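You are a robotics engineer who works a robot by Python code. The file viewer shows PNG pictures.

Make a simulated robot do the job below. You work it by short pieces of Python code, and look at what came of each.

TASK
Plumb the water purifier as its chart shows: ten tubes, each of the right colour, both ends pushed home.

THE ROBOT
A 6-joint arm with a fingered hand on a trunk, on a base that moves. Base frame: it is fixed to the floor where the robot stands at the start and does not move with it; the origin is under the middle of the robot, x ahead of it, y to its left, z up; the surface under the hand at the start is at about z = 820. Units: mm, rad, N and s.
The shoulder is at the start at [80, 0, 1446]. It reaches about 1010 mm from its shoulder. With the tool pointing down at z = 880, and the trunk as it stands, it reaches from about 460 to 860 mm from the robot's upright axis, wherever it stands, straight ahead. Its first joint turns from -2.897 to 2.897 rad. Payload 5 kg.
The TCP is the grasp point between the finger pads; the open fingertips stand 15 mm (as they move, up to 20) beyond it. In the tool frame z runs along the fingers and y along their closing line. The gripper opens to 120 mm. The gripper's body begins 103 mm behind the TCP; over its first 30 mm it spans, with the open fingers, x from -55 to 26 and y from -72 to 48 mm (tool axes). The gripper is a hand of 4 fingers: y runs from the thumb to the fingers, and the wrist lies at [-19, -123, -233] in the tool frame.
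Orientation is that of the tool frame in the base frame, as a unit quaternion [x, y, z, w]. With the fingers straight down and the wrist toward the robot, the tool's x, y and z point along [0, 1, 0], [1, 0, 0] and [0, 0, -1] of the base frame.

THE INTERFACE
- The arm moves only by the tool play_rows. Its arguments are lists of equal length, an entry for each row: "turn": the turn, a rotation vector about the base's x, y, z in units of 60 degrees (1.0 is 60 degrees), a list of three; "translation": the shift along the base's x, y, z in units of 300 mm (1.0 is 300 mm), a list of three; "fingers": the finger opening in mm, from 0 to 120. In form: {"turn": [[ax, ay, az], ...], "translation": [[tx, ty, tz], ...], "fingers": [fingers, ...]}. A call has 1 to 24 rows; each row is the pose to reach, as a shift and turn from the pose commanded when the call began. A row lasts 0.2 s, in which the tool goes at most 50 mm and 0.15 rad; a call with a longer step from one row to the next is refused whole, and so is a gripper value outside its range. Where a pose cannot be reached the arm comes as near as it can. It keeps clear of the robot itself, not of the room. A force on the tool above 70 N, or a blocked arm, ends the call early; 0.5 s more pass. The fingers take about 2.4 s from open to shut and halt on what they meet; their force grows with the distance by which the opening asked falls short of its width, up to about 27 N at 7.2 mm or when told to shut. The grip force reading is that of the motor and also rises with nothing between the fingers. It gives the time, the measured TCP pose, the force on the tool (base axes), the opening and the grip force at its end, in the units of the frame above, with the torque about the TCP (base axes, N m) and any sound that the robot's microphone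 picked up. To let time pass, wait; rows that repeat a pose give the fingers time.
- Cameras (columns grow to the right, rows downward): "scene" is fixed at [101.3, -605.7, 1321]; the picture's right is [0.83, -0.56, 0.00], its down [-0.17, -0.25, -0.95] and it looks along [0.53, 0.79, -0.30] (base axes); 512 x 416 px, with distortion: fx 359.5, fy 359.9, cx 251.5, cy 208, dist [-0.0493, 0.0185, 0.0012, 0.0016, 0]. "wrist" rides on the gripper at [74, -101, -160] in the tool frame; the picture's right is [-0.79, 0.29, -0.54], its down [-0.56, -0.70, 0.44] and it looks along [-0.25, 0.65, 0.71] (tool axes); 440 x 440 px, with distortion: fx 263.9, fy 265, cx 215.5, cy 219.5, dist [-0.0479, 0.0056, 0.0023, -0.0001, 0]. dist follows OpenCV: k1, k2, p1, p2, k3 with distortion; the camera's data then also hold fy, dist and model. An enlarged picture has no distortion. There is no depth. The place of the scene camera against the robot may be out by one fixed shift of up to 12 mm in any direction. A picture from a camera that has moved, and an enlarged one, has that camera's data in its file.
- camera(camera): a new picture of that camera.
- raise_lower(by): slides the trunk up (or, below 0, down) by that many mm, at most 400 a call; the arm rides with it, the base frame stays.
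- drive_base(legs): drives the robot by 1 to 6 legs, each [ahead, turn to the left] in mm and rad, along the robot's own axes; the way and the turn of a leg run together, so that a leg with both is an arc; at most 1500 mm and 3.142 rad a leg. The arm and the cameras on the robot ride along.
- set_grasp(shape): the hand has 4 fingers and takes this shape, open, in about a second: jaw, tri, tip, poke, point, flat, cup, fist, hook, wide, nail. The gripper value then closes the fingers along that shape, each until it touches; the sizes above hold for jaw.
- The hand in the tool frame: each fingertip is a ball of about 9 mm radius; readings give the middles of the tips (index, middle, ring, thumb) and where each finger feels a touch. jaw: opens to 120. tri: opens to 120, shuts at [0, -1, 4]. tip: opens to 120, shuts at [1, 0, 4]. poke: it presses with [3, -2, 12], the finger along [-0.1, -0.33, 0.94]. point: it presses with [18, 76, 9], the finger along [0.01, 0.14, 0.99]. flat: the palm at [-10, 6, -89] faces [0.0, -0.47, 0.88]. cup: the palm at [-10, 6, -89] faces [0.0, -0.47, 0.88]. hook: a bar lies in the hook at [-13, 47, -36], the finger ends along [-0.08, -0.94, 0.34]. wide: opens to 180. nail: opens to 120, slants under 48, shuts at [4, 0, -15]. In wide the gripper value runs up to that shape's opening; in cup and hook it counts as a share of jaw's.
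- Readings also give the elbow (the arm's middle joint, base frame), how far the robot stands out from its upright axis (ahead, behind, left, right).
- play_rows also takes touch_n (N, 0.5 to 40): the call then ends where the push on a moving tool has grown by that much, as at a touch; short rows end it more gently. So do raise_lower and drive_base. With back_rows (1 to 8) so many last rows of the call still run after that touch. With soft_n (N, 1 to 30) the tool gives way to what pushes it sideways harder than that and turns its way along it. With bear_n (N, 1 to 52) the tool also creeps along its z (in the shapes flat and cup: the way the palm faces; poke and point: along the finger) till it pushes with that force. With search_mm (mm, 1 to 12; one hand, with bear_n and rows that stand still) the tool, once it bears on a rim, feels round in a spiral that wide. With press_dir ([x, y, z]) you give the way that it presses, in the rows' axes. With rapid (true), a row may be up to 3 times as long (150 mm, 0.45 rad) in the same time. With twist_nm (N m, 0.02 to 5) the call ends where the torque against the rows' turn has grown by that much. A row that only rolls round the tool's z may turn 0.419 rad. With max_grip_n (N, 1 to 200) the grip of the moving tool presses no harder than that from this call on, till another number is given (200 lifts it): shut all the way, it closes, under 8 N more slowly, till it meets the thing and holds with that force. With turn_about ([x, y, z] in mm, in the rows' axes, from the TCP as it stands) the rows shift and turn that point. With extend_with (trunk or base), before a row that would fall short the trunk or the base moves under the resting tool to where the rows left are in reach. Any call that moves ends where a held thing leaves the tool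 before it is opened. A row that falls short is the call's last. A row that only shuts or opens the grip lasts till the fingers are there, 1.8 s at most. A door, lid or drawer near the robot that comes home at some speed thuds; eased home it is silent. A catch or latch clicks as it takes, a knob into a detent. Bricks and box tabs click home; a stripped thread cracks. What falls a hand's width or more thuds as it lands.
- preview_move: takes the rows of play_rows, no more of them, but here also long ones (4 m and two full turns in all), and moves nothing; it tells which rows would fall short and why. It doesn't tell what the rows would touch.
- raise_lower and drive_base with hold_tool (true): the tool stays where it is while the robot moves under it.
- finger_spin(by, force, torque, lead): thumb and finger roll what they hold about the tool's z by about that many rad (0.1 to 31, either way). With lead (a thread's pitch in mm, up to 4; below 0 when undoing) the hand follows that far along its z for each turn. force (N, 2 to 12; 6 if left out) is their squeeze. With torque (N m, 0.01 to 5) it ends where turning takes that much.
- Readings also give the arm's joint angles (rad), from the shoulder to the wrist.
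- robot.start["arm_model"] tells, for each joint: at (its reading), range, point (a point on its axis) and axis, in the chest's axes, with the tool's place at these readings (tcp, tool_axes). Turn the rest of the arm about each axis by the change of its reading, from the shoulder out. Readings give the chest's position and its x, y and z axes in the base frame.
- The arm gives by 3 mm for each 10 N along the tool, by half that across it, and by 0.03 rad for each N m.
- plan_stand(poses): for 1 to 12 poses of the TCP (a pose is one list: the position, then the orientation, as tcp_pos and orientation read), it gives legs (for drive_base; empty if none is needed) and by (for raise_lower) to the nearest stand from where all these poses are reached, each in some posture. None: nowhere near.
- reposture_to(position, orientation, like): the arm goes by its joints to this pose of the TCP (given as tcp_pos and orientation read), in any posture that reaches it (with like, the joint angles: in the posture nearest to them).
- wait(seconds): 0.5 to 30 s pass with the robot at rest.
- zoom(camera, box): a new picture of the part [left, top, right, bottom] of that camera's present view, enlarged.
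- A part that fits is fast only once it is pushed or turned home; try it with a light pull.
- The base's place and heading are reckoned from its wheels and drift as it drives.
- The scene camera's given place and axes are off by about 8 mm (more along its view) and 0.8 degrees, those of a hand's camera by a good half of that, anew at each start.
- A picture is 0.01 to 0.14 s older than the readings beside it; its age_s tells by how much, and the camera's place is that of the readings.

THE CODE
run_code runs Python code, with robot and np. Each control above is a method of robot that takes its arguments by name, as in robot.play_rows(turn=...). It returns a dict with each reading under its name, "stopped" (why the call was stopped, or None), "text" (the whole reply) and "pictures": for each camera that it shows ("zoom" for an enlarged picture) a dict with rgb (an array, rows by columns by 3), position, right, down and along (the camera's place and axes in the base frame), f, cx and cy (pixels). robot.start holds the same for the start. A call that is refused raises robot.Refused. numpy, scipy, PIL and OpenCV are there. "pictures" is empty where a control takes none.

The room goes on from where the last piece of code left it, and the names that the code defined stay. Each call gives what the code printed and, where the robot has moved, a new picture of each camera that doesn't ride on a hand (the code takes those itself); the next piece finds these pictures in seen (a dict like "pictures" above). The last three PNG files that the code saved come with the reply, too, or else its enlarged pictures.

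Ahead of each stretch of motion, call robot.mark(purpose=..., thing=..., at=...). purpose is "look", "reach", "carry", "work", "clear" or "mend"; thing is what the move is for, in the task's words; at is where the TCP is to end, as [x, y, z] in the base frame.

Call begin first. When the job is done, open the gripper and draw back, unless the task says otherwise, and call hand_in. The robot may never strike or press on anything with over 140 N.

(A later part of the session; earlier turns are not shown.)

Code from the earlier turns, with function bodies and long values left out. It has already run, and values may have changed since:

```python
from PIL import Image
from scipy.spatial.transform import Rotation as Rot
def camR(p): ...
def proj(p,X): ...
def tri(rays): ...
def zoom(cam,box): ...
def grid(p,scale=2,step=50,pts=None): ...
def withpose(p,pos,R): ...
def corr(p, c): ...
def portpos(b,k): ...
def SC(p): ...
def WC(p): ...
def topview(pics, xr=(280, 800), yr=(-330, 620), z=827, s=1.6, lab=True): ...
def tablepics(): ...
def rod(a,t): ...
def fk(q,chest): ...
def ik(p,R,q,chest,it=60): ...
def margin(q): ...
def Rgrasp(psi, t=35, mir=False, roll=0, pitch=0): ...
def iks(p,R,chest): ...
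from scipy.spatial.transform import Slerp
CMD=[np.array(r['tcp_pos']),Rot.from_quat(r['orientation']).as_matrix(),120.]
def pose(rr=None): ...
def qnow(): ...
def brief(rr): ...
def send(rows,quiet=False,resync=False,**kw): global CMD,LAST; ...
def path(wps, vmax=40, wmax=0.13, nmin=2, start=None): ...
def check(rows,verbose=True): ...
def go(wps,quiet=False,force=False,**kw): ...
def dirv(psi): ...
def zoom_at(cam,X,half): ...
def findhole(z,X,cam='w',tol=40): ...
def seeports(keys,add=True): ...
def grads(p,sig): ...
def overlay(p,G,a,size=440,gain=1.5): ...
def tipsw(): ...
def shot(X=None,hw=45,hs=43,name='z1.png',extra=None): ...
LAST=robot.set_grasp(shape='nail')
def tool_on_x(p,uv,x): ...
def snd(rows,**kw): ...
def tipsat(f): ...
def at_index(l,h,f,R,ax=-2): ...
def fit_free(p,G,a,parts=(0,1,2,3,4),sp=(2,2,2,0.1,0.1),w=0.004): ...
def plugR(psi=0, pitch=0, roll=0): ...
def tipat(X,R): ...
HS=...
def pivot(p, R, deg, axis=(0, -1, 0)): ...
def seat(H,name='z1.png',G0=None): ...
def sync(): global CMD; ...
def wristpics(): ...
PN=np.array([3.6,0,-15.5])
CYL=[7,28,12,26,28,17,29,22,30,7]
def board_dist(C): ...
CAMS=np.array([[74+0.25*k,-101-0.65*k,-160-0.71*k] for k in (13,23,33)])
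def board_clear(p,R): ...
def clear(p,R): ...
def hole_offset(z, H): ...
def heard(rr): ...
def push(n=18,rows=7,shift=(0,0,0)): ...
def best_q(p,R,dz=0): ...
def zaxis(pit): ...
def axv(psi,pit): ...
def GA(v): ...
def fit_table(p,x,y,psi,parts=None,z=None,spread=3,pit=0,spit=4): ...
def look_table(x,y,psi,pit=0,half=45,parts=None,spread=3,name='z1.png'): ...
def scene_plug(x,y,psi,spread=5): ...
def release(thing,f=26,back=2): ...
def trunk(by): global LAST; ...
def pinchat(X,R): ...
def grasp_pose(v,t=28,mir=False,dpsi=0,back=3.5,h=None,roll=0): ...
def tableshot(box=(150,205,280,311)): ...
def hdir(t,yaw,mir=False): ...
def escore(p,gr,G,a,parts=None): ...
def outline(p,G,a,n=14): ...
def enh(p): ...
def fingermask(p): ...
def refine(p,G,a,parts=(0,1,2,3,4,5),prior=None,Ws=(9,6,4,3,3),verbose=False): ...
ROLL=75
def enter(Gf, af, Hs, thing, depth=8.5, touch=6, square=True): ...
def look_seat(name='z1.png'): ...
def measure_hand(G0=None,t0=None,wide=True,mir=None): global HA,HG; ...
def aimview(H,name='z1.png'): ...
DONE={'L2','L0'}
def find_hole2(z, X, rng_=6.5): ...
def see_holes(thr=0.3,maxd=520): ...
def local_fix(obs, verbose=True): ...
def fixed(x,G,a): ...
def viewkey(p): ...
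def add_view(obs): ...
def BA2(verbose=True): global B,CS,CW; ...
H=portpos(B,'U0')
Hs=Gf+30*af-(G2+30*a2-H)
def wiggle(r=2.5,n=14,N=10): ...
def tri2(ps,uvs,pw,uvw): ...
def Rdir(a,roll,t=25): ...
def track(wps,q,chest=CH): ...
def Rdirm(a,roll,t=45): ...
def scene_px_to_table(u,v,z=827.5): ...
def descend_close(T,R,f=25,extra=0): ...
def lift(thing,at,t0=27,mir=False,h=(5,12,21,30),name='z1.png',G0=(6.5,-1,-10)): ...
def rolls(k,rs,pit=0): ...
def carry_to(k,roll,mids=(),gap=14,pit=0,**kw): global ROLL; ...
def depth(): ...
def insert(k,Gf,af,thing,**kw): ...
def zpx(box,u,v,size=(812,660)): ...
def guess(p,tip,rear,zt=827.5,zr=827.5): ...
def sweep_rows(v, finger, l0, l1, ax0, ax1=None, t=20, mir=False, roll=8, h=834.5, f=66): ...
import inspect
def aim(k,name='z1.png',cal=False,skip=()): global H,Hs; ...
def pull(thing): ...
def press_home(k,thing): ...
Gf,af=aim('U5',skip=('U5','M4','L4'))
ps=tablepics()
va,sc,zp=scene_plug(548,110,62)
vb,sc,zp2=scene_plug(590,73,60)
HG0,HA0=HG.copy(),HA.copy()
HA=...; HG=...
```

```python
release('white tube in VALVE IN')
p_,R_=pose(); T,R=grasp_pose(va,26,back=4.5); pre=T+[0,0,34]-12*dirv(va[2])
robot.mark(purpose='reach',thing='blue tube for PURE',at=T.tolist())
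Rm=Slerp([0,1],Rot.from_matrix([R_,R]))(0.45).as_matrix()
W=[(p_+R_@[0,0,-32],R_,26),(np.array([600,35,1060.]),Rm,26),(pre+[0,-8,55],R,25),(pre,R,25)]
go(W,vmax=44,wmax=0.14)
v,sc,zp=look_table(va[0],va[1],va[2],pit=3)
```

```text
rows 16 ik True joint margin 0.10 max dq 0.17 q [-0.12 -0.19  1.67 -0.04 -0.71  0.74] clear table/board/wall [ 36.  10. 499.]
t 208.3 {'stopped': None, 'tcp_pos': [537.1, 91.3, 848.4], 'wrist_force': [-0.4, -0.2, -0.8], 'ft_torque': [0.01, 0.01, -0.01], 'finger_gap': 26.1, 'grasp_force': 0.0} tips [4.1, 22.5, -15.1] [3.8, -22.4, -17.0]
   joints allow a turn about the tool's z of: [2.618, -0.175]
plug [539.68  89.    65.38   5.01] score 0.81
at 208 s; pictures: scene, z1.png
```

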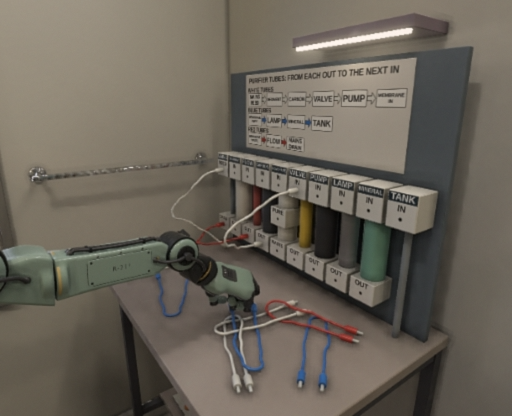

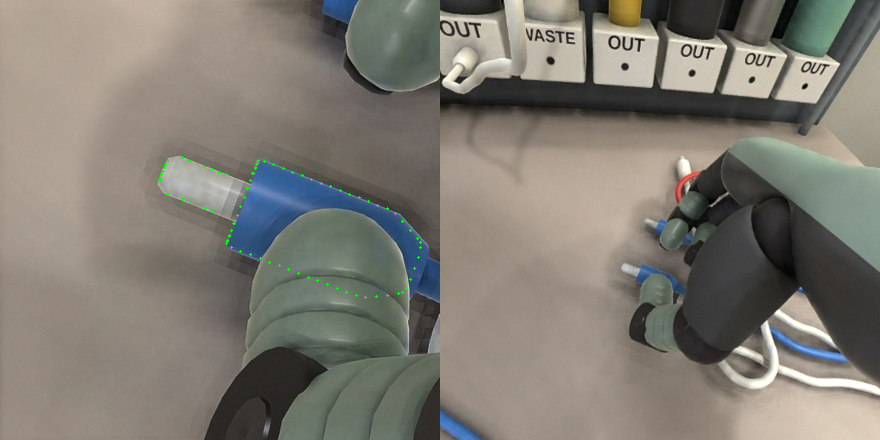

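```python
def two(vs,ps,vw,pw):
    A=[];b=[]
    for v_,p_ in ((vs,ps),(vw,pw)):
        o=np.array(p_['position']); d=GA(v_)[0]-o; d/=np.linalg.norm(d); M=np.eye(3)-np.outer(d,d); wt=1 if p_ is pw else 0.5; A.append(M*wt); b.append(M@o*wt)
    A=np.vstack(A); b=np.concatenate(b); X=np.linalg.lstsq(A,b,rcond=None)[0]; return X,np.abs(A@X-b).max()
print(GA(va)[0],GA(v)[0],two(va,zp2,v,zp))
vb2,sc,zb=look_table(vb[0],vb[1],vb[2],name='z2.png'); print(two(vb,zp2,vb2,zb))
```

```text
[542.32 101.9  828.25] [539.68  89.   828.17] (array([535.69,  90.84, 836.24]), np.float64(0.020915319110315522))
plug [586.19  65.96  57.99  -1.53] score 0.72
(array([586.36,  65.92, 827.94]), np.float64(0.22447810819687675))
at 208 s; pictures: z2.png
```

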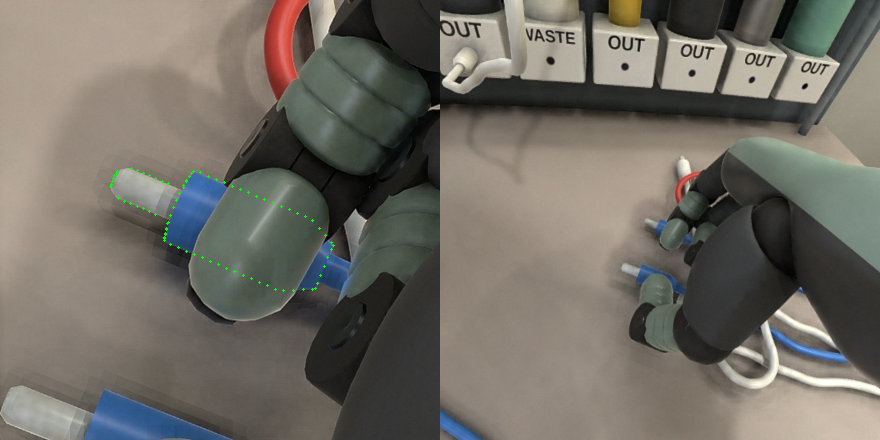

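```python
X,_=two(va,zp2,v,zp); v2=np.array([X[0],X[1],v[2],v[3]])
T,R=grasp_pose(v2,26,back=4.5,h=X[2]-0.2)
robot.mark(purpose='reach',thing='blue tube for PURE',at=T.tolist())
def descend_close_air(T,R,f=25):
    rr=go([(T+[0,0,9],R,f),(T,R,f)],vmax=14,quiet=True); brief(rr)
    rr=snd([(CMD[0],R,0)]*2,max_grip_n=5); print('tips z',tipsw()[:,2]); return rr
descend_close_air(T,R)
lift('blue tube to PURE',portpos(B,'M4')-[30,0,0],t0=22,G0=(7,-1,-13))
```

```text
t 209.6 {'stopped': None, 'tcp_pos': [536.3, 89.8, 819.0], 'wrist_force': [0.4, 0.1, 0.6], 'ft_torque': [-0.04, 0.0, 0.04], 'finger_gap': 26.1, 'grasp_force': 0.0} tips [4.1, 22.5, -15.1] [3.8, -22.4, -17.0]
   joints allow a turn about the tool's z of: [2.618, 0.0]
t 211.6 {'stopped': None, 'tcp_pos': [536.3, 89.8, 818.7], 'wrist_force': [0.7, -0.9, 0.0], 'ft_torque': [-0.04, 0.0, 0.0], 'finger_gap': 8.7, 'grasp_force': 5.9} tips [4.3, 12.7, -14.0] [3.3, -18.4, -17.1]
   mean force: [0.39, -0.05, 0.61] | touch: [[4.0, 5.3, -13.6], -, -, [2.6, -10.8, -16.9]] | joints allow a turn about the tool's z of: [2.618, 0.0]
tips z [833.2  835.52]
t 212.9 {'stopped': None, 'tcp_pos': [535.7, 90.9, 850.8], 'wrist_force': [-0.1, 0.1, 0.1], 'ft_torque': [0.04, -0.04, 0.0], 'finger_gap': 7.2, 'grasp_force': 27.5} tips [6.3, 11.6, -15.3] [1.2, -15.6, -16.9]
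   touch: [[4.8, 4.5, -14.8], -, -, [3.4, -8.8, -16.2]] | joints allow a turn about the tool's z of: [2.618, -0.175]
in hand G [  4.58  -1.31 -13.76] t/yaw 20.2/-6.5 inliers 125/147 others [(92, '14.2/-10.5', -10.7)] | tip [542.91 118.2  868.02] axis [0.31 0.95 0.09]
at 213 s; pictures: scene, z1.png
```

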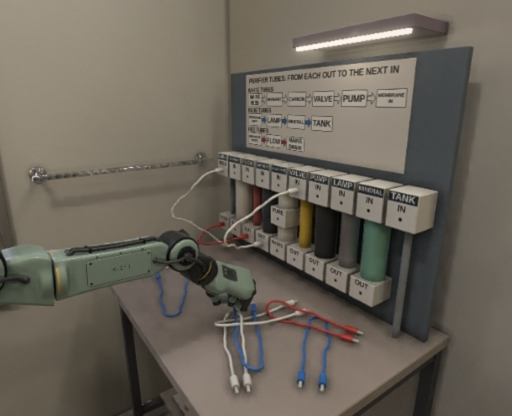

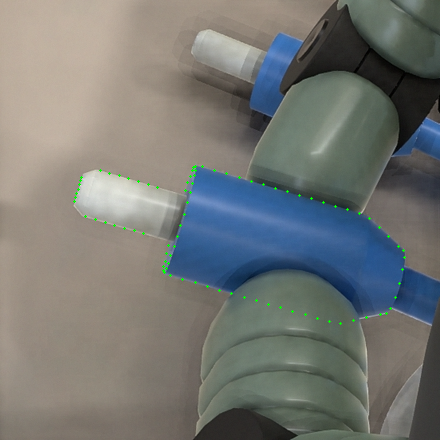

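```python
zs=SC(zoom('scene',[200,170,320,267])); wc=WC(robot.camera(camera='wrist')['pictures']['wrist'])
grid(zs,2,50).save('z1.png'); grid(wc,2,50).save('z2.png')
```

```text
at 213 s; pictures: z1.png, z2.png
```

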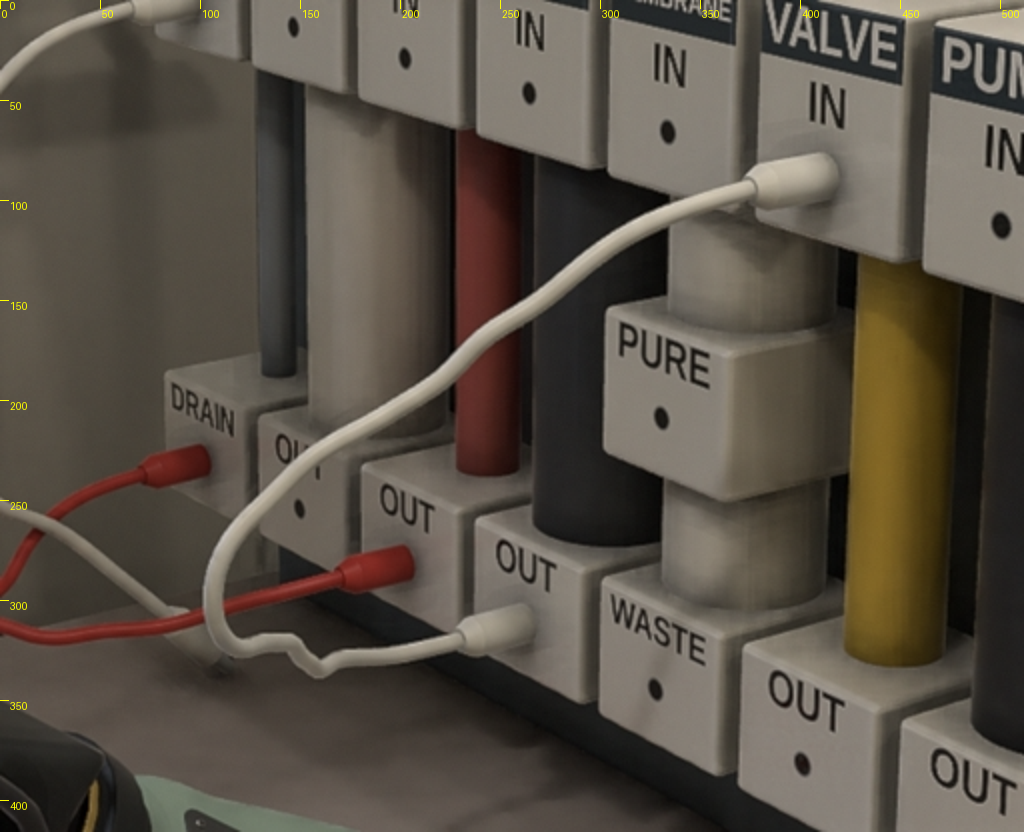

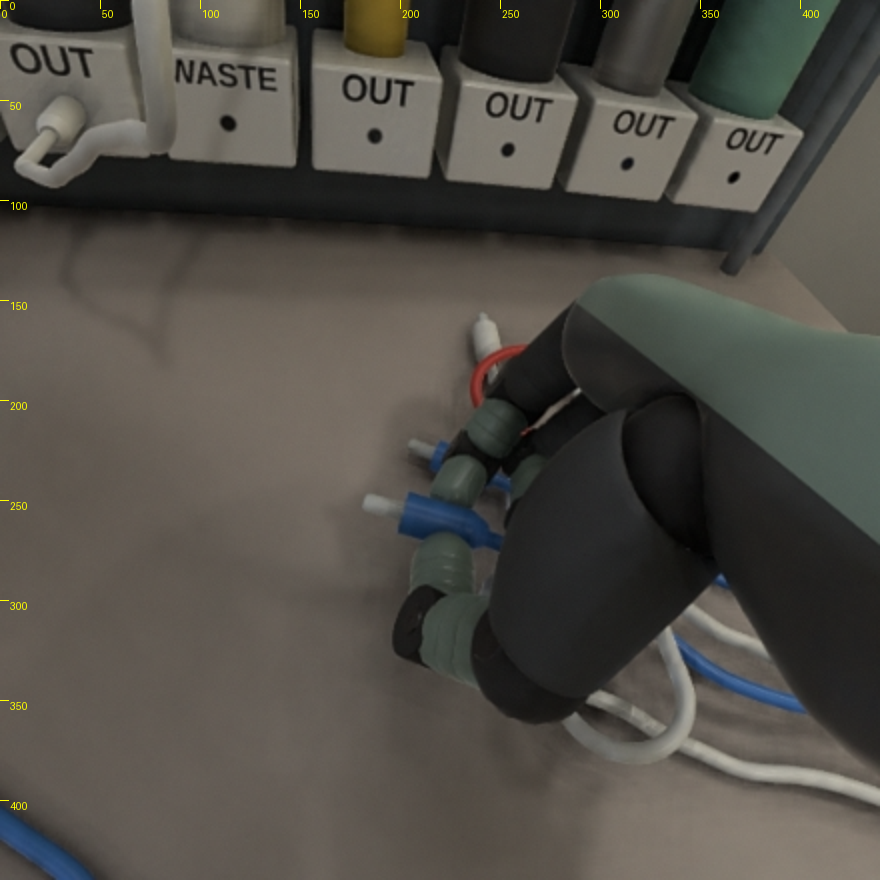

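```python
rolls('M4',(35,45,60,75,85,95,100,105,110)); print(CAMS, HS.round(0).tolist())
```

```text
roll 35 clear [165.9  -0.1 395.4] ([-0.31, 0.55, 1.28, -0.14, -1.65, 2.15], 0.35)
 roll 45 clear [159.5  -0.1 436.6] ([-0.24, 0.52, 1.32, 0.03, -1.61, 2.13], 0.39)
 roll 60 clear [145.  -11.3 462.2] ([-0.14, 0.48, 1.32, 0.31, -1.54, 2.09], 0.47)
 roll 75 clear [130.8 -25.6 490.5] ([-0.05, 0.46, 1.25, 0.59, -1.46, 2.0], 0.55)
 roll 85 clear [123.1 -25.6 497.3] ([0.01, 0.46, 1.17, 0.78, -1.41, 1.92], 0.6)
 roll 95 clear [117.  -22.6 497.6] ([0.05, 0.47, 1.04, 0.97, -1.37, 1.81], 0.64)
 roll 100 clear [114.6 -20.2 496.1] ([0.06, 0.49, 0.96, 1.07, -1.36, 1.74], 0.65)
 roll 105 clear [112.7  -3.6 494.5] ([0.08, 0.51, 0.87, 1.17, -1.36, 1.67], 0.65)
 roll 110 clear [107.3  -6.8 493. ] ([0.09, 0.54, 0.75, 1.27, -1.36, 1.58], 0.65)
[[  77.25 -109.45 -169.23]
 [  79.75 -115.95 -176.33]
 [  82.25 -122.45 -183.43]] [[4.0, 17.0, -15.0, 10.0], [3.0, -18.0, -16.0, 11.0], [5.0, 38.0, -26.0, 11.0], [7.0, 58.0, -50.0, 12.0], [8.0, 42.0, -95.0, 18.0], [3.0, -43.0, -20.0, 12.0], [3.0, -50.0, -55.0, 14.0], [5.0, -55.0, -90.0, 20.0], [-13.0, 2.0, -33.0, 10.0], [-13.0, 36.0, -33.0, 10.0], [-35.0, 0.0, -41.0, 10.0], [-36.0, 35.0, -38.0, 11.0], [-40.0, 35.0, -95.0, 18.0], [-38.0, -15.0, -120.0, 22.0], [5.0, -20.0, -120.0, 22.0], [-19.0, -65.0, -160.0, 42.0], [-19.0, -95.0, -195.0, 48.0], [-19.0, -123.0, -233.0, 58.0], [80.0, -116.0, -176.0, 12.0]]
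at 213 s; pictures: none, as the robot has not moved
```

```python
def tiltR(roll,dt=0,dy=0):
    R=plugR(0,0,roll); s=np.sign(HA[0])
    return R@Rot.from_rotvec([0,s*np.radians(dt),0]).as_matrix()@Rot.from_rotvec(np.radians(dy)*np.cross(HA,[0,1,0])).as_matrix().T
Hh=portpos(B,'M4')
for roll in (40,50,80,90,95,100,103,106,110,115):
    out=[]
    for dt in (-0,3,6,9):
        R=tiltR(roll,-dt); p=tipat(Hh+[15,0,0],R); C=p+HS[:,:3]@R.T; d=(board_dist(C)-HS[:,3]); out.append('%5.1f(%d) cam %5.1f'%(d[2:-1].min(),2+d[2:-1].argmin(),board_clear(p,R)))
    print(roll,out,(p+CAMS[1]@R.T).round(0))
R=tiltR(90,-6); print(R@HA, R[:,2], plugR(0,0,90)[:,2])
```

```text
40 ['  1.9(5) cam  12.5', '  1.5(5) cam  12.3', '  1.1(5) cam  11.7', '  0.6(5) cam  10.8'] [ 792.  150. 1217.]
50 ['  1.9(5) cam   4.5', '  1.5(5) cam   4.1', '  1.1(5) cam   3.4', '  0.7(5) cam   2.3'] [ 792.  115. 1208.]
80 ['  2.6(5) cam -21.6', '  2.4(5) cam -31.3', '  2.1(5) cam -39.6', '  1.8(5) cam -43.1'] [ 792.   25. 1148.]
90 ['  2.5(5) cam -20.9', '  2.2(5) cam -28.6', '  1.8(5) cam -28.5', '  1.3(5) cam -28.9'] [ 792.    3. 1119.]
95 ['  2.4(5) cam -20.3', '  2.0(5) cam -20.1', '  1.6(5) cam -20.1', '  1.0(5) cam -20.6'] [ 792.   -6. 1103.]
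100 ['  2.2(5) cam -18.2', '  1.8(5) cam -17.0', '  1.3(5) cam -15.9', '  0.8(5) cam -14.9'] [ 792.  -13. 1086.]
103 ['  2.0(5) cam  -7.4', '  1.7(5) cam  -6.2', '  1.2(5) cam  -8.4', '  0.7(5) cam  -7.6'] [ 792.  -17. 1076.]
106 ['  1.9(5) cam  -0.9', '  1.6(5) cam  -7.8', '  1.1(5) cam -11.7', '  0.6(5) cam -10.9'] [ 792.  -20. 1065.]
110 ['  1.9(5) cam  -3.2', '  1.5(5) cam -10.7', '  1.1(5) cam -15.3', '  0.6(5) cam -14.5'] [ 792.  -24. 1051.]
115 ['  1.9(5) cam  -4.9', '  1.5(5) cam -13.0', '  1.1(5) cam -18.3', '  0.6(5) cam -17.4'] [ 792.  -26. 1033.]
[0.99 0.1  0.  ] [ 0.24  0.97 -0.03] [ 0.34  0.94 -0.04]
at 213 s; pictures: none, as the robot has not moved
```

```python
for roll in (80,90,95,100,103,106,110):
    out=[]
    for dt in (0,2,4,6,8):
        R=tiltR(roll,dt); p=tipat(Hh+[15,0,0],R); C=p+HS[:,:3]@R.T; d=(board_dist(C)-HS[:,3]); out.append('%4.1f(%d) cam %5.1f'%(d[2:-1].min(),2+d[2:-1].argmin(),board_clear(p,R)))
    print(roll,out,(p+CAMS[1]@R.T).round(0))
print(CYL)
R=tiltR(104,3); p=tipat(Hh+[15,0,0],R); print(np.c_[p+HS[:,:3]@R.T,HS[:,3]].round(0))
```

```text
80 [' 2.6(5) cam -21.6', ' 2.7(5) cam -15.1', ' 2.8(5) cam  -8.7', ' 2.8(5) cam  -2.6', ' 2.8(5) cam   3.2'] [ 739.   30. 1153.]
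90 [' 2.5(5) cam -20.9', ' 2.7(5) cam -14.8', ' 2.8(5) cam  -8.7', ' 2.9(5) cam  -2.6', ' 3.0(5) cam   3.2'] [ 739.    7. 1125.]
95 [' 2.4(5) cam -20.3', ' 2.6(5) cam -14.4', ' 2.7(5) cam  -8.6', ' 2.8(5) cam  -2.6', ' 2.9(5) cam   3.2'] [ 739.   -2. 1109.]
100 [' 2.2(5) cam -18.2', ' 2.4(5) cam -14.4', ' 2.5(5) cam  -8.5', ' 2.7(5) cam  -2.6', ' 2.7(5) cam   3.2'] [ 739.  -10. 1093.]
103 [' 2.0(5) cam  -7.4', ' 2.2(5) cam  -8.2', ' 2.4(5) cam  -7.8', ' 2.5(5) cam  -1.6', ' 2.6(5) cam   4.7'] [ 739.  -14. 1082.]
106 [' 1.9(5) cam  -0.9', ' 2.1(5) cam   2.7', ' 2.3(5) cam   1.9', ' 2.4(5) cam   3.6', ' 2.5(5) cam   7.6'] [ 739.  -18. 1072.]
110 [' 1.9(5) cam  -3.2', ' 2.0(5) cam   2.6', ' 2.2(5) cam   8.6', ' 2.3(5) cam  14.8', ' 2.4(5) cam  18.5'] [ 739.  -22. 1058.]
[7, 28, 12, 26, 28, 17, 29, 22, 30, 7]
[[ 733.  187.  992.   10.]
 [ 736.  178. 1026.   11.]
 [ 727.  182.  970.   11.]
 [ 718.  164.  946.   12.]
 [ 703.  119.  953.   18.]
 [ 737.  168. 1049.   12.]
 [ 724.  135. 1050.   14.]
 [ 713.  101. 1048.   20.]
 [ 712.  173. 1007.   10.]
 [ 709.  181.  974.   10.]
 [ 689.  173. 1012.   10.]
 [ 686.  185.  979.   11.]
 [ 660.  135.  969.   18.]
 [ 657.   99. 1013.   22.]
 [ 697.   83. 1009.   22.]
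 [ 665.   44. 1050.   42.]
 [ 655.    6. 1072.   48.]
 [ 643.  -35. 1093.   58.]
 [ 755.  -18. 1077.   12.]]
at 213 s; pictures: none, as the robot has not moved
```

```python
ADIR=np.array([1.,0,0])
def carry_to(k,roll,mids=(),gap=14,dt=0,**kw):
    global ROLL,ADIR
    ROLL=roll; H=portpos(B,k); Ri=tiltR(roll,dt); ADIR=Ri@HA; W=[]
    for X,psi,pt,rl in mids: Rm=plugR(psi,pt,rl); W.append((tipat(X,Rm),Rm,0))
    W+=[(tipat(H-[gap+14,0,0],Ri),Ri,0),(tipat(H-[gap,0,0],Ri),Ri,0)]
    print('end clearance',np.round(clear(tipat(H+[15,0,0],Ri),Ri),1))
    go(W,**{'vmax':32,'wmax':0.13,**kw}); sync()
def enter(Gf,af,Hs,thing,depth=8.5,touch=6,square=True):
    p_,R_=pose(); tip=Gf+30*af; d=Hs-tip
    ax=np.cross(af,ADIR); Q=Rot.from_rotvec(ax if square else 0*ax).as_matrix()
    R1=Q@CMD[1]; p0=CMD[0]+(CMD[1]-R1)@(HG+30*HA)+d*[0,1,1]
    cl=clear(p0+[d[0]+14.5,0,0],R1); print('clearance at home',np.round(cl,1))
    if cl[1]<-3.5: raise RuntimeError('hand would touch the board')
    robot.mark(purpose='work',thing=thing,at=(p0+[d[0]+14,0,0]).tolist())
    xs=np.linspace(max(d[0]-5,d[0]*0.4),d[0]+depth,6)
    rr=snd([(p0+[x,0,0],R1,0) for x in xs],touch_n=touch)
    p_,R_=pose(); print('depth by hand %.1f'%((p_+R_@(HG+30*HA))[0]-Hs[0]),'tip-hole',p_+R_@(HG+30*HA)-Hs); return rr
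carry_to('M4',108,dt=3,mids=[([595,150,885],55,5,15),([665,165,955],25,5,65)])
Gf,af=aim('M4')
```

```text
end clearance [110.7   2.2 492. ]
rows 20 ik True joint margin 0.45 max dq 0.13 q [ 0.07  0.43  0.97  1.21 -1.33  1.72] clear table/board/wall [ 39.  22. 461.]
t 217.8 {'stopped': None, 'tcp_pos': [709.1, 198.3, 1012.4], 'wrist_force': [0.4, 0.1, -0.6], 'ft_torque': [-0.01, -0.05, 0.04], 'finger_gap': 7.1, 'grasp_force': 27.1} tips [6.3, 11.6, -15.3] [0.8, -15.8, -17.9]
   touch: [[5.9, 5.8, -14.8], -, -, [1.4, -8.8, -17.1]] | joints allow a turn about the tool's z of: [0.349, -1.222]
in hand G [  3.92  -0.24 -12.18] t/yaw 31.0/-6.1 inliers 111/133 others [(110, '20.9/-12.4', -13.3), (87, '17.8/-14.3', -13.0)] | tip [ 737.61  189.82 1009.96] axis [0.99 0.13 0.04]
holes [('U2', 0.34, [-0.1, 0.2]), ('U3', 0.48, [0.2, -0.2]), ('U4', 0.63, [0.0, -0.2]), ('M4', 0.55, [-0.1, 0.3]), ('L4', 0.49, [-0.2, 0.7]), ('L5', 0.64, [0.2, -0.6])] fix [-0.12 -1.9  -0.46] [ 0.1  -0.11 -0.  ] sd [0.08 0.16 0.12]
TIP-HOLE [-13.82   6.17  -0.01] axis [0.99 0.13 0.04] target seen True
at 223 s; pictures: scene, z1.png
```

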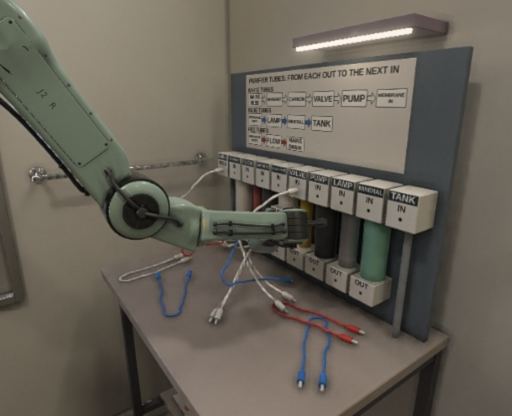

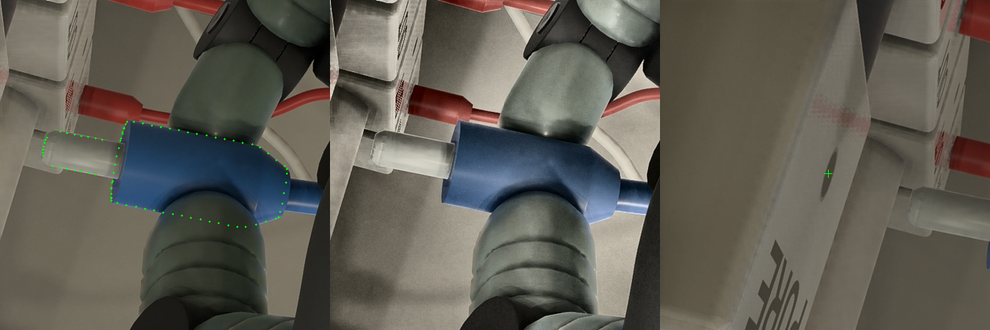

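```python
Image.fromarray(tableshot((190,190,370,336))).save('z1.png')
zw=WC(zoom_at('wrist',Gf+8*af,37)); 
p_,R_=pose(); cam=np.array(zw['position']); vw=(Gf-cam)/np.linalg.norm(Gf-cam); ap=af-(af@vw)*vw; ap/=np.linalg.norm(ap)
ims=[]
for e in (-18,-12,-6,0,6,12):
    a1=ap*np.cos(np.radians(e))+vw*np.sin(np.radians(e))
    G2,a2,ng,n=refine(zw,Gf,a1,prior=lambda G,a:[(a@vw-np.sin(np.radians(e)))/0.003]); ah=R_.T@a2
    print(e,ng,n,R_.T@(G2-p_),np.degrees([np.arctan2(ah[2],ah[0]),np.arcsin(ah[1])]),G2+30*a2); ims.append(np.array(overlay(zw,G2,a2,gain=1.8)))
Image.fromarray(np.vstack([np.hstack(ims[:3]),np.hstack(ims[3:])])).save('z2.png')
Image.fromarray(enh(zw)).resize((880,880),Image.BICUBIC).save('z3.png')
```

```text
-18 115 137 [  4.3   -0.88 -13.27] [ 20.41 -13.47] [ 737.58  182.13 1012.18]
-12 118 135 [  4.36  -0.95 -13.38] [ 20.2  -13.59] [ 737.59  181.88 1012.24]
-6 115 137 [  4.29  -0.87 -13.27] [ 20.43 -13.46] [ 737.58  182.15 1012.17]
0 110 136 [  4.03  -0.15 -12.08] [30.45 -7.36] [ 737.78  189.4  1010.41]
6 112 137 [  4.02  -0.15 -12.08] [30.65 -7.21] [ 737.76  189.52 1010.38]
12 69 131 [  3.51   0.13 -11.75] [40.46 -0.73] [ 736.19  195.89 1008.74]
at 227 s; pictures: z1.png, z2.png, z3.png
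```

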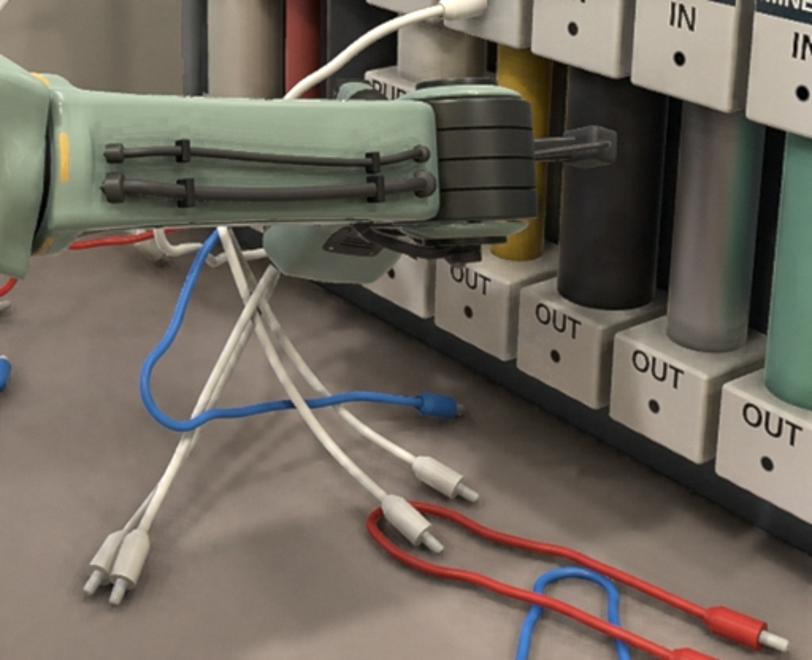

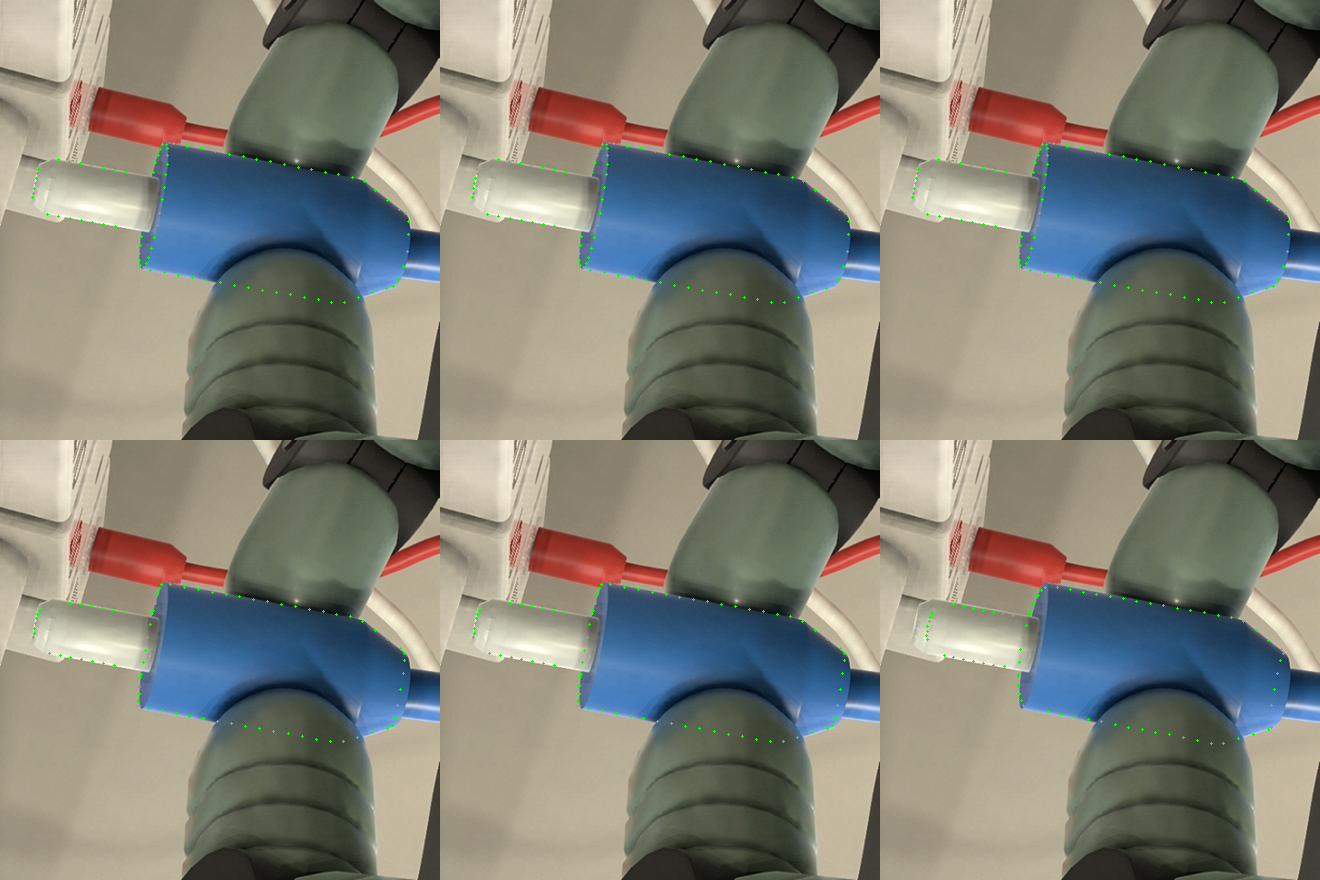

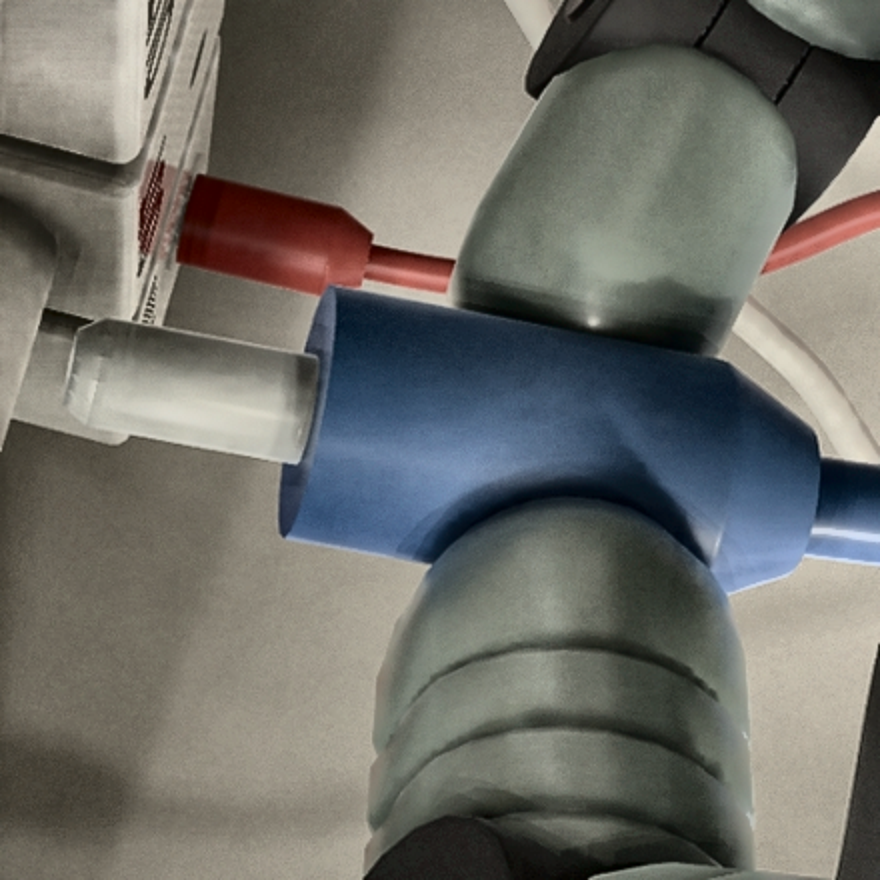

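```python
a1=ap*np.cos(np.radians(-12))+vw*np.sin(np.radians(-12)); G2,a2,ng,n=refine(zw,Gf,a1)
dH=Hs-(Gf+30*af); Gf,af=G2,a2; HG=R_.T@(Gf-p_); HA=R_.T@af; print(Gf+30*af,af,'Hs',Hs,HG,HA)
res=[]
for roll in range(95,135,2):
    for ay in np.arange(-8,8.1,1):
        for az in np.arange(-8,8.1,1):
            R=Rot.from_euler('ZY',[ay,-az],degrees=True).as_matrix()@plugR(0,0,roll); p=tipat(Hs+[14.5,0,0],R)
            c=board_clear(p,R)
            if c>2: res.append((np.hypot(ay,az),roll,ay,az,c,clear(p,R)[1],np.degrees(Rot.from_matrix(R@R_.T).magnitude())))
res.sort(); print(np.array(res[:25]).round(1))
```

```text
[ 737.58  182.14 1012.17] [ 0.99 -0.09  0.1 ] Hs [ 751.43  183.65 1009.98] [  4.29  -0.87 -13.27] [ 0.91 -0.23  0.34]
[[  4.  105.   -4.    0.    2.2  -1.7   6.5]
 [  4.1 105.   -4.    1.    3.   -1.1   5.7]
 [  4.2 105.   -3.    3.    2.1  -0.1   4.4]
 [  4.5 105.   -4.    2.    2.8  -0.5   4.8]
 [  4.5 107.   -4.    2.    2.6  -0.4   4.1]
 [  5.  105.   -5.    0.    3.2  -1.4   6.5]
 [  5.  105.   -4.    3.    2.7   0.1   4. ]
 [  5.  105.   -3.    4.    2.6   0.5   3.8]
 [  5.  107.   -5.    0.    4.   -1.4   5.9]
 [  5.  107.   -4.    3.    3.4   0.2   3.1]
 [  5.  109.   -5.    0.    3.2  -1.4   6. ]
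 [  5.  109.   -4.    3.    2.2   0.2   3.4]
 [  5.  111.   -5.    0.    2.5  -1.3   6.8]
 [  5.  131.   -5.    0.    2.1  -0.3  24. ]
 [  5.  133.   -5.    0.    2.7  -0.2  26. ]
 [  5.1 105.   -5.   -1.    3.4  -2.    7.4]
 [  5.1 105.   -5.    1.    3.   -0.8   5.6]
 [  5.1 107.   -5.   -1.    3.2  -2.    6.9]
 [  5.1 107.   -5.    1.    4.9  -0.8   4.9]
 [  5.1 109.   -5.   -1.    2.4  -2.    7. ]
 [  5.1 109.   -5.    1.    3.9  -0.7   5.1]
 [  5.1 111.   -5.    1.    3.1  -0.6   5.9]
 [  5.1 113.   -5.    1.    2.5  -0.5   7.2]
 [  5.1 129.   -5.   -1.    2.1  -0.9  22.4]
 [  5.1 131.   -5.   -1.    2.7  -0.8  24.3]]
at 227 s; pictures: none, as the robot has not moved
```

```python
def enter(Gf,af,Hs,thing,depth=8.5,touch=6,square=True,Rt=None):
    p_,R_=pose(); tip=Gf+30*af; d=Hs-tip
    Q=Rot.from_rotvec(np.cross(af,ADIR)*square).as_matrix() if Rt is None else Rt@R_.T
    R1=Q@CMD[1]; p0=CMD[0]+(CMD[1]-R1)@(HG+30*HA)+d*[0,1,1]
    cl=clear(p0+[d[0]+14.5,0,0],R1); print('clearance at home',np.round(cl,1))
    if cl[1]<-3.5: raise RuntimeError('hand would touch the board')
    robot.mark(purpose='work',thing=thing,at=(p0+[d[0]+14,0,0]).tolist())
    xs=np.linspace(max(d[0]-5,d[0]*0.4),d[0]+depth,6)
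    rr=snd([(p0+[x,0,0],R1,0) for x in xs],touch_n=touch)
    p_,R_=pose(); print('depth by hand %.1f'%((p_+R_@(HG+30*HA))[0]-Hs[0]),'tip-hole',p_+R_@(HG+30*HA)-Hs); return rr
Rt=Rot.from_euler('ZY',[-3.5,-2],degrees=True).as_matrix()@plugR(0,0,105)
insert('M4',Gf,af,'blue tube into PURE',Rt=Rt)
```

```text
clearance at home [114.   -0.6 491.3]
t 229.4 {'stopped': None, 'tcp_pos': [730.2, 199.2, 1010.4], 'wrist_force': [-4.7, 2.0, -1.0], 'ft_torque': [0.0, -0.02, -0.01], 'finger_gap': 6.8, 'grasp_force': 27.4} tips [5.6, 10.0, -13.9] [0.4, -14.6, -18.3]
   touch: [[3.7, 6.4, -14.8], -, -, [1.6, -8.8, -17.4]] | joints allow a turn about the tool's z of: [0.175, -1.222]
depth by hand 7.6 tip-hole [ 7.59  0.11 -1.36]
t 231.1 {'stopped': None, 'tcp_pos': [732.3, 198.2, 1010.2], 'wrist_force': [-13.4, 1.0, 0.9], 'ft_torque': [-0.01, 0.03, -0.18], 'finger_gap': 6.9, 'grasp_force': 27.5} tips [5.6, 10.9, -15.0] [-1.9, -14.9, -18.6]
   mean force: [-13.66, 0.92, -0.38] | touch: [[4.5, 5.9, -15.5], -, -, [1.3, -7.7, -17.4]] | joints allow a turn about the tool's z of: [0.175, -1.222]
depth 9.7
t 233.7 {'stopped': None, 'tcp_pos': [733.0, 197.8, 1010.5], 'wrist_force': [-14.1, 0.4, 0.7], 'ft_torque': [-0.02, 0.01, -0.14], 'finger_gap': 7.0, 'grasp_force': 27.0} tips [5.6, 11.0, -14.9] [-1.9, -14.9, -18.6]
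   touch: [[3.8, 5.6, -15.6], -, -, [1.0, -8.1, -16.6]] | joints allow a turn about the tool's z of: [0.175, -1.222]
depth 10.3
at 235 s; pictures: scene, z1.png
```

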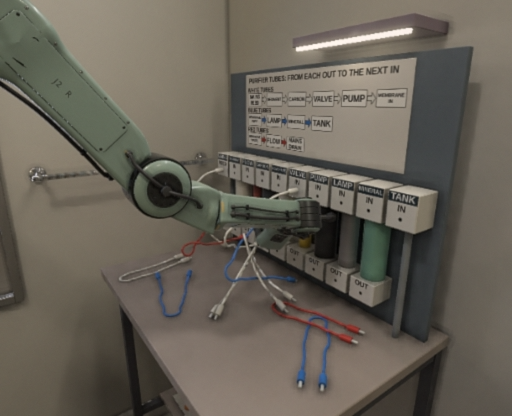

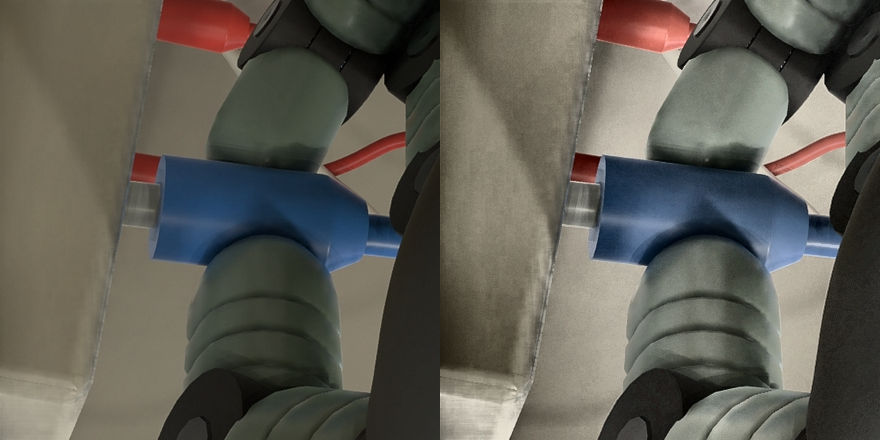

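```python
def seat_fit(k,name='z2.png',d0=None):
    p_,R_=pose(); obs=[o for o in see_holes() if o[0]!=k]; x=local_fix(obs) if len(obs)>1 else np.zeros(6)
    zw=WC(zoom_at('wrist',Hs-[16,0,0],37)); out=[]
    for dy,dz in ((0,0),(.1,0),(-.1,0),(0,.1),(0,-.1)):
        a=np.array([1,dy,dz]); a/=np.linalg.norm(a); G=Hs-(30-(depth() if d0 is None else d0)+1)*a
        G2,a2,ng,n=refine(zw,G,a,parts=(1,2,3,4,5),prior=lambda G,a:((G+a*(Hs[0]+4-G[0])/a[0])-Hs)[1:]/0.6)
        out.append((ng,n,G2,a2))
    out.sort(key=lambda o:-o[0])
    for ng,n,G2,a2 in out: print(ng,n,'G-hole',G2-Hs,'axis deg',np.degrees(a2[1:]),'in hand',R_.T@(G2-p_))
    overlay(zw,*out[0][2:],gain=1.8).resize((880,880),Image.BICUBIC).save(name); return out[0][2:]
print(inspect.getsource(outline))
G2,a2=seat_fit('M4')
```

```text
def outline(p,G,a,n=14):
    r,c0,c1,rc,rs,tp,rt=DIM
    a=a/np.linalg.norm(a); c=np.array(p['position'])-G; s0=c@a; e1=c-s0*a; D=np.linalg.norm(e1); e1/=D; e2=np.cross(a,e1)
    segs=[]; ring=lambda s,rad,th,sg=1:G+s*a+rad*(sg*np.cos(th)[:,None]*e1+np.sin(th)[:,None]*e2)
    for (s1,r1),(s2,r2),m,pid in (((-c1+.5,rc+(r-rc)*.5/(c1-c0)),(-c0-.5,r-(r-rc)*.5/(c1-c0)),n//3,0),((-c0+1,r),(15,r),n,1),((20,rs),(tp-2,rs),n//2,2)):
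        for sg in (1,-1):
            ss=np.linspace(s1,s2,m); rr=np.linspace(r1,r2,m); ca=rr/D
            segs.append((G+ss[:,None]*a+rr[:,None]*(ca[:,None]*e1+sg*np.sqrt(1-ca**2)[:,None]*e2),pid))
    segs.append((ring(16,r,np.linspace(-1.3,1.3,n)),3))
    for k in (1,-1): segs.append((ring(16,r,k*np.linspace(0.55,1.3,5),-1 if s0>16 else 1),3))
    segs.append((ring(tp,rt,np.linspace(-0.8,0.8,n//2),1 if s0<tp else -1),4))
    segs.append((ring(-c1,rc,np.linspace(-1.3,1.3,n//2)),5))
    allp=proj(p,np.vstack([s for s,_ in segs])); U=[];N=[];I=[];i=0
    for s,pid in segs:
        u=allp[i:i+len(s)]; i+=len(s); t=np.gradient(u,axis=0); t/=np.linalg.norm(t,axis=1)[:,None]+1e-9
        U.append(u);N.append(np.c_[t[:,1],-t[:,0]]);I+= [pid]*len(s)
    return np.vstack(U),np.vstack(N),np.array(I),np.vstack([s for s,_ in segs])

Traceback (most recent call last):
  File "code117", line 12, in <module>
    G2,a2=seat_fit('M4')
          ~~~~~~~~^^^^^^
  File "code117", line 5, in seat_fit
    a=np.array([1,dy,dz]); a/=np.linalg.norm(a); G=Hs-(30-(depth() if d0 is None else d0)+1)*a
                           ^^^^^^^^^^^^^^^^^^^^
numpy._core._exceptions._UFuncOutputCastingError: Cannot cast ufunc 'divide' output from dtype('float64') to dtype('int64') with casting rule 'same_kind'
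at 237 s; pictures: 572_zoom.png
```

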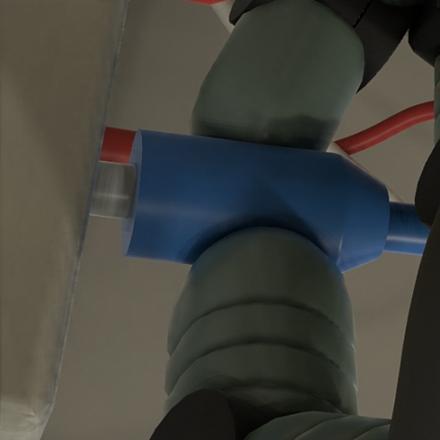

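```python
def seat_fit(k,name='z2.png',d0=None):
    p_,R_=pose(); zw=WC(zoom_at('wrist',Hs-[16,0,0],37)); out=[]
    for dy,dz in ((0,0),(.12,0),(-.12,0),(0,.12),(0,-.12),(-.12,.12)):
        a=np.array([1.,dy,dz]); a/=np.linalg.norm(a); G=Hs-(30-(depth() if d0 is None else d0)+1)*a
        G2,a2,ng,n=refine(zw,G,a,parts=(0,1,3,5),prior=lambda G,a:((G+a*(Hs[0]+3-G[0])/a[0])-Hs)[1:]/0.6)
        out.append((ng,n,G2,a2))
    out.sort(key=lambda o:-o[0])
    for ng,n,G2,a2 in out[:4]: print(ng,n,'G-hole',G2-Hs,'axis deg',np.degrees(a2[1:]),'in hand',R_.T@(G2-p_))
    overlay(zw,*out[0][2:],gain=1.8).resize((660,660),Image.BICUBIC).save(name); return out[0][2:]
G2,a2=seat_fit('M4')
```

```text
77 90 G-hole [-21.3    1.1   -2.51] axis deg [-1.58  4.49] in hand [  2.66   0.05 -13.44]
76 90 G-hole [-21.3    1.11  -2.51] axis deg [-1.61  4.53] in hand [  2.66   0.04 -13.43]
56 91 G-hole [-21.     0.43  -2.34] axis deg [1.92 2.96] in hand [  3.12  -0.35 -13.9 ]
31 100 G-hole [-21.32   1.02  -0.19] axis deg [-2.44  2.25] in hand [  2.03  -2.17 -13.12]
at 237 s; pictures: z2.png
```

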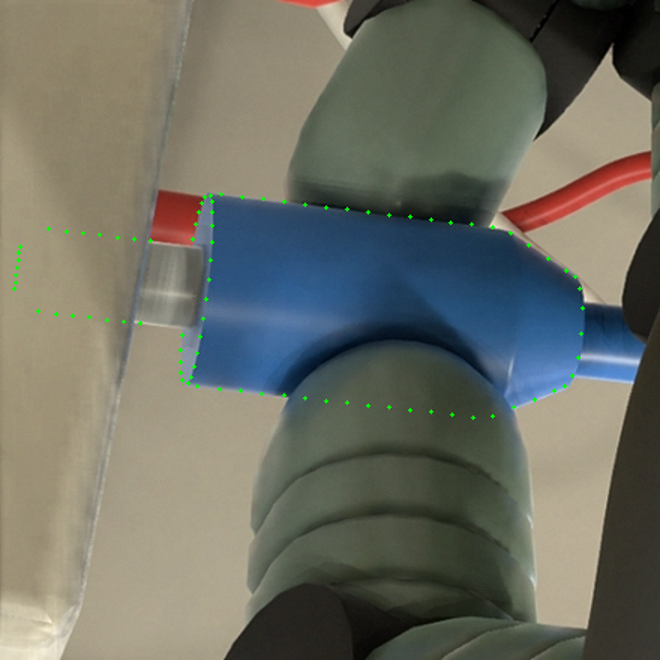

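```python
def straighten(G2,a2,gain=1.6,rot=0.7,n=14):
    p_,R_=pose(); tip=G2+24*a2; Q=Rot.from_rotvec(np.cross(a2,[1,0,0])*rot).as_matrix()
    want=-(G2-Hs)*[0,1,1]*gain+0; G3=tip+Q@(G2-tip); p1=tip+Q@(p_-tip)+want-(G3-G2)*[0,1,1]*0.4; R1=Q@R_
    print('shift',p1-p_,'clear at home',np.round(clear(p1+[-16-(G2-Hs)[0],0,0],R1),1))
    sl=Slerp([0,1],Rot.from_matrix([R_,R1]))
    return [(p_+(p1-p_)*s,sl(s).as_matrix(),0) for s in (0.3,0.6,0.85,1,1,1,1)]
rows=straighten(G2,a2)
rr=snd(rows,bear_n=14,press_dir=[1,0,0]); print('depth %.1f'%depth()); look_seat()
```

```text
shift [-0.16 -1.99  4.65] clear at home [119.4  -7.7 494.8]
t 239.0 {'stopped': None, 'tcp_pos': [736.5, 197.6, 1013.5], 'wrist_force': [-9.3, 2.7, -4.8], 'ft_torque': [0.07, 0.06, -0.1], 'finger_gap': 6.8, 'grasp_force': 26.5} tips [4.5, 12.0, -13.8] [0.0, -15.1, -18.1]
   mean force: [-9.42, 1.94, -4.64] | touch: [[4.6, 5.3, -14.6], -, -, [1.4, -8.0, -16.4]] | joints allow a turn about the tool's z of: [0.175, -1.396] | heard: snap
depth 14.0
at 239 s; pictures: scene, z1.png
```

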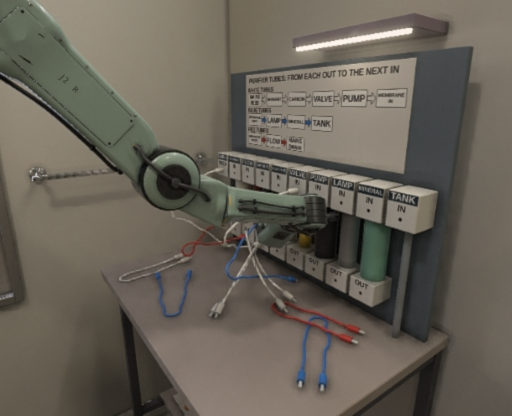

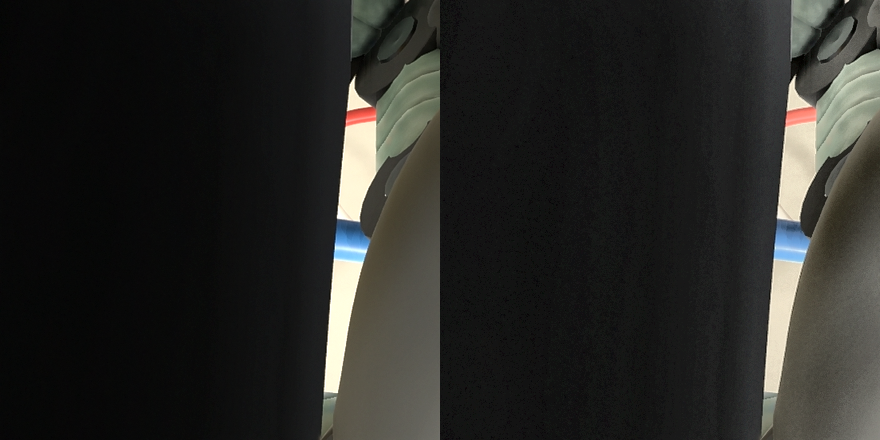

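```python
pull('blue tube in PURE'); DONE.add('M4')
release('blue tube in PURE')
p_,R_=pose(); Q=Rot.from_euler('Z',-14,degrees=True).as_matrix()
W=[(p_+[-14,-16,-3],Rot.from_euler('Z',-6,degrees=True).as_matrix()@R_,28),(p_+[-34,-60,0],Q@R_,28)]
print([np.round(clear(w[0],w[1]),1) for w in W]); print(np.round(clear(p_,R_),1))
rr=go(W,vmax=22,force=True)
Image.fromarray(tableshot((190,190,370,336))).save('z1.png')
Image.fromarray(np.clip(robot.camera(camera='wrist')['pictures']['wrist']['rgb']*1.3,0,255).astype('uint8')).resize((880,880),Image.LANCZOS).save('z2.png')
```

```text
pull 2.4 N, hand moved 0.0
[array([113.2,  14.4, 506.8]), array([116.2,  51.9, 542.8])]
[116.2  -6.2 493.8]
rows 6 ik True joint margin 0.63 max dq 0.14 q [ 0.15  0.31  1.22  1.11 -1.32  2.02] clear table/board/wall [113.  -0. 498.]
t 243.8 {'stopped': None, 'tcp_pos': [702.7, 137.7, 1013.4], 'wrist_force': [0.2, 0.8, 0.6], 'ft_torque': [-0.03, -0.01, 0.0], 'finger_gap': 27.5, 'grasp_force': 0.1} tips [3.6, 22.4, -14.8] [3.0, -23.6, -15.8]
   joints allow a turn about the tool's z of: [0.698, -1.222]
at 244 s; pictures: scene, z1.png, z2.png
```

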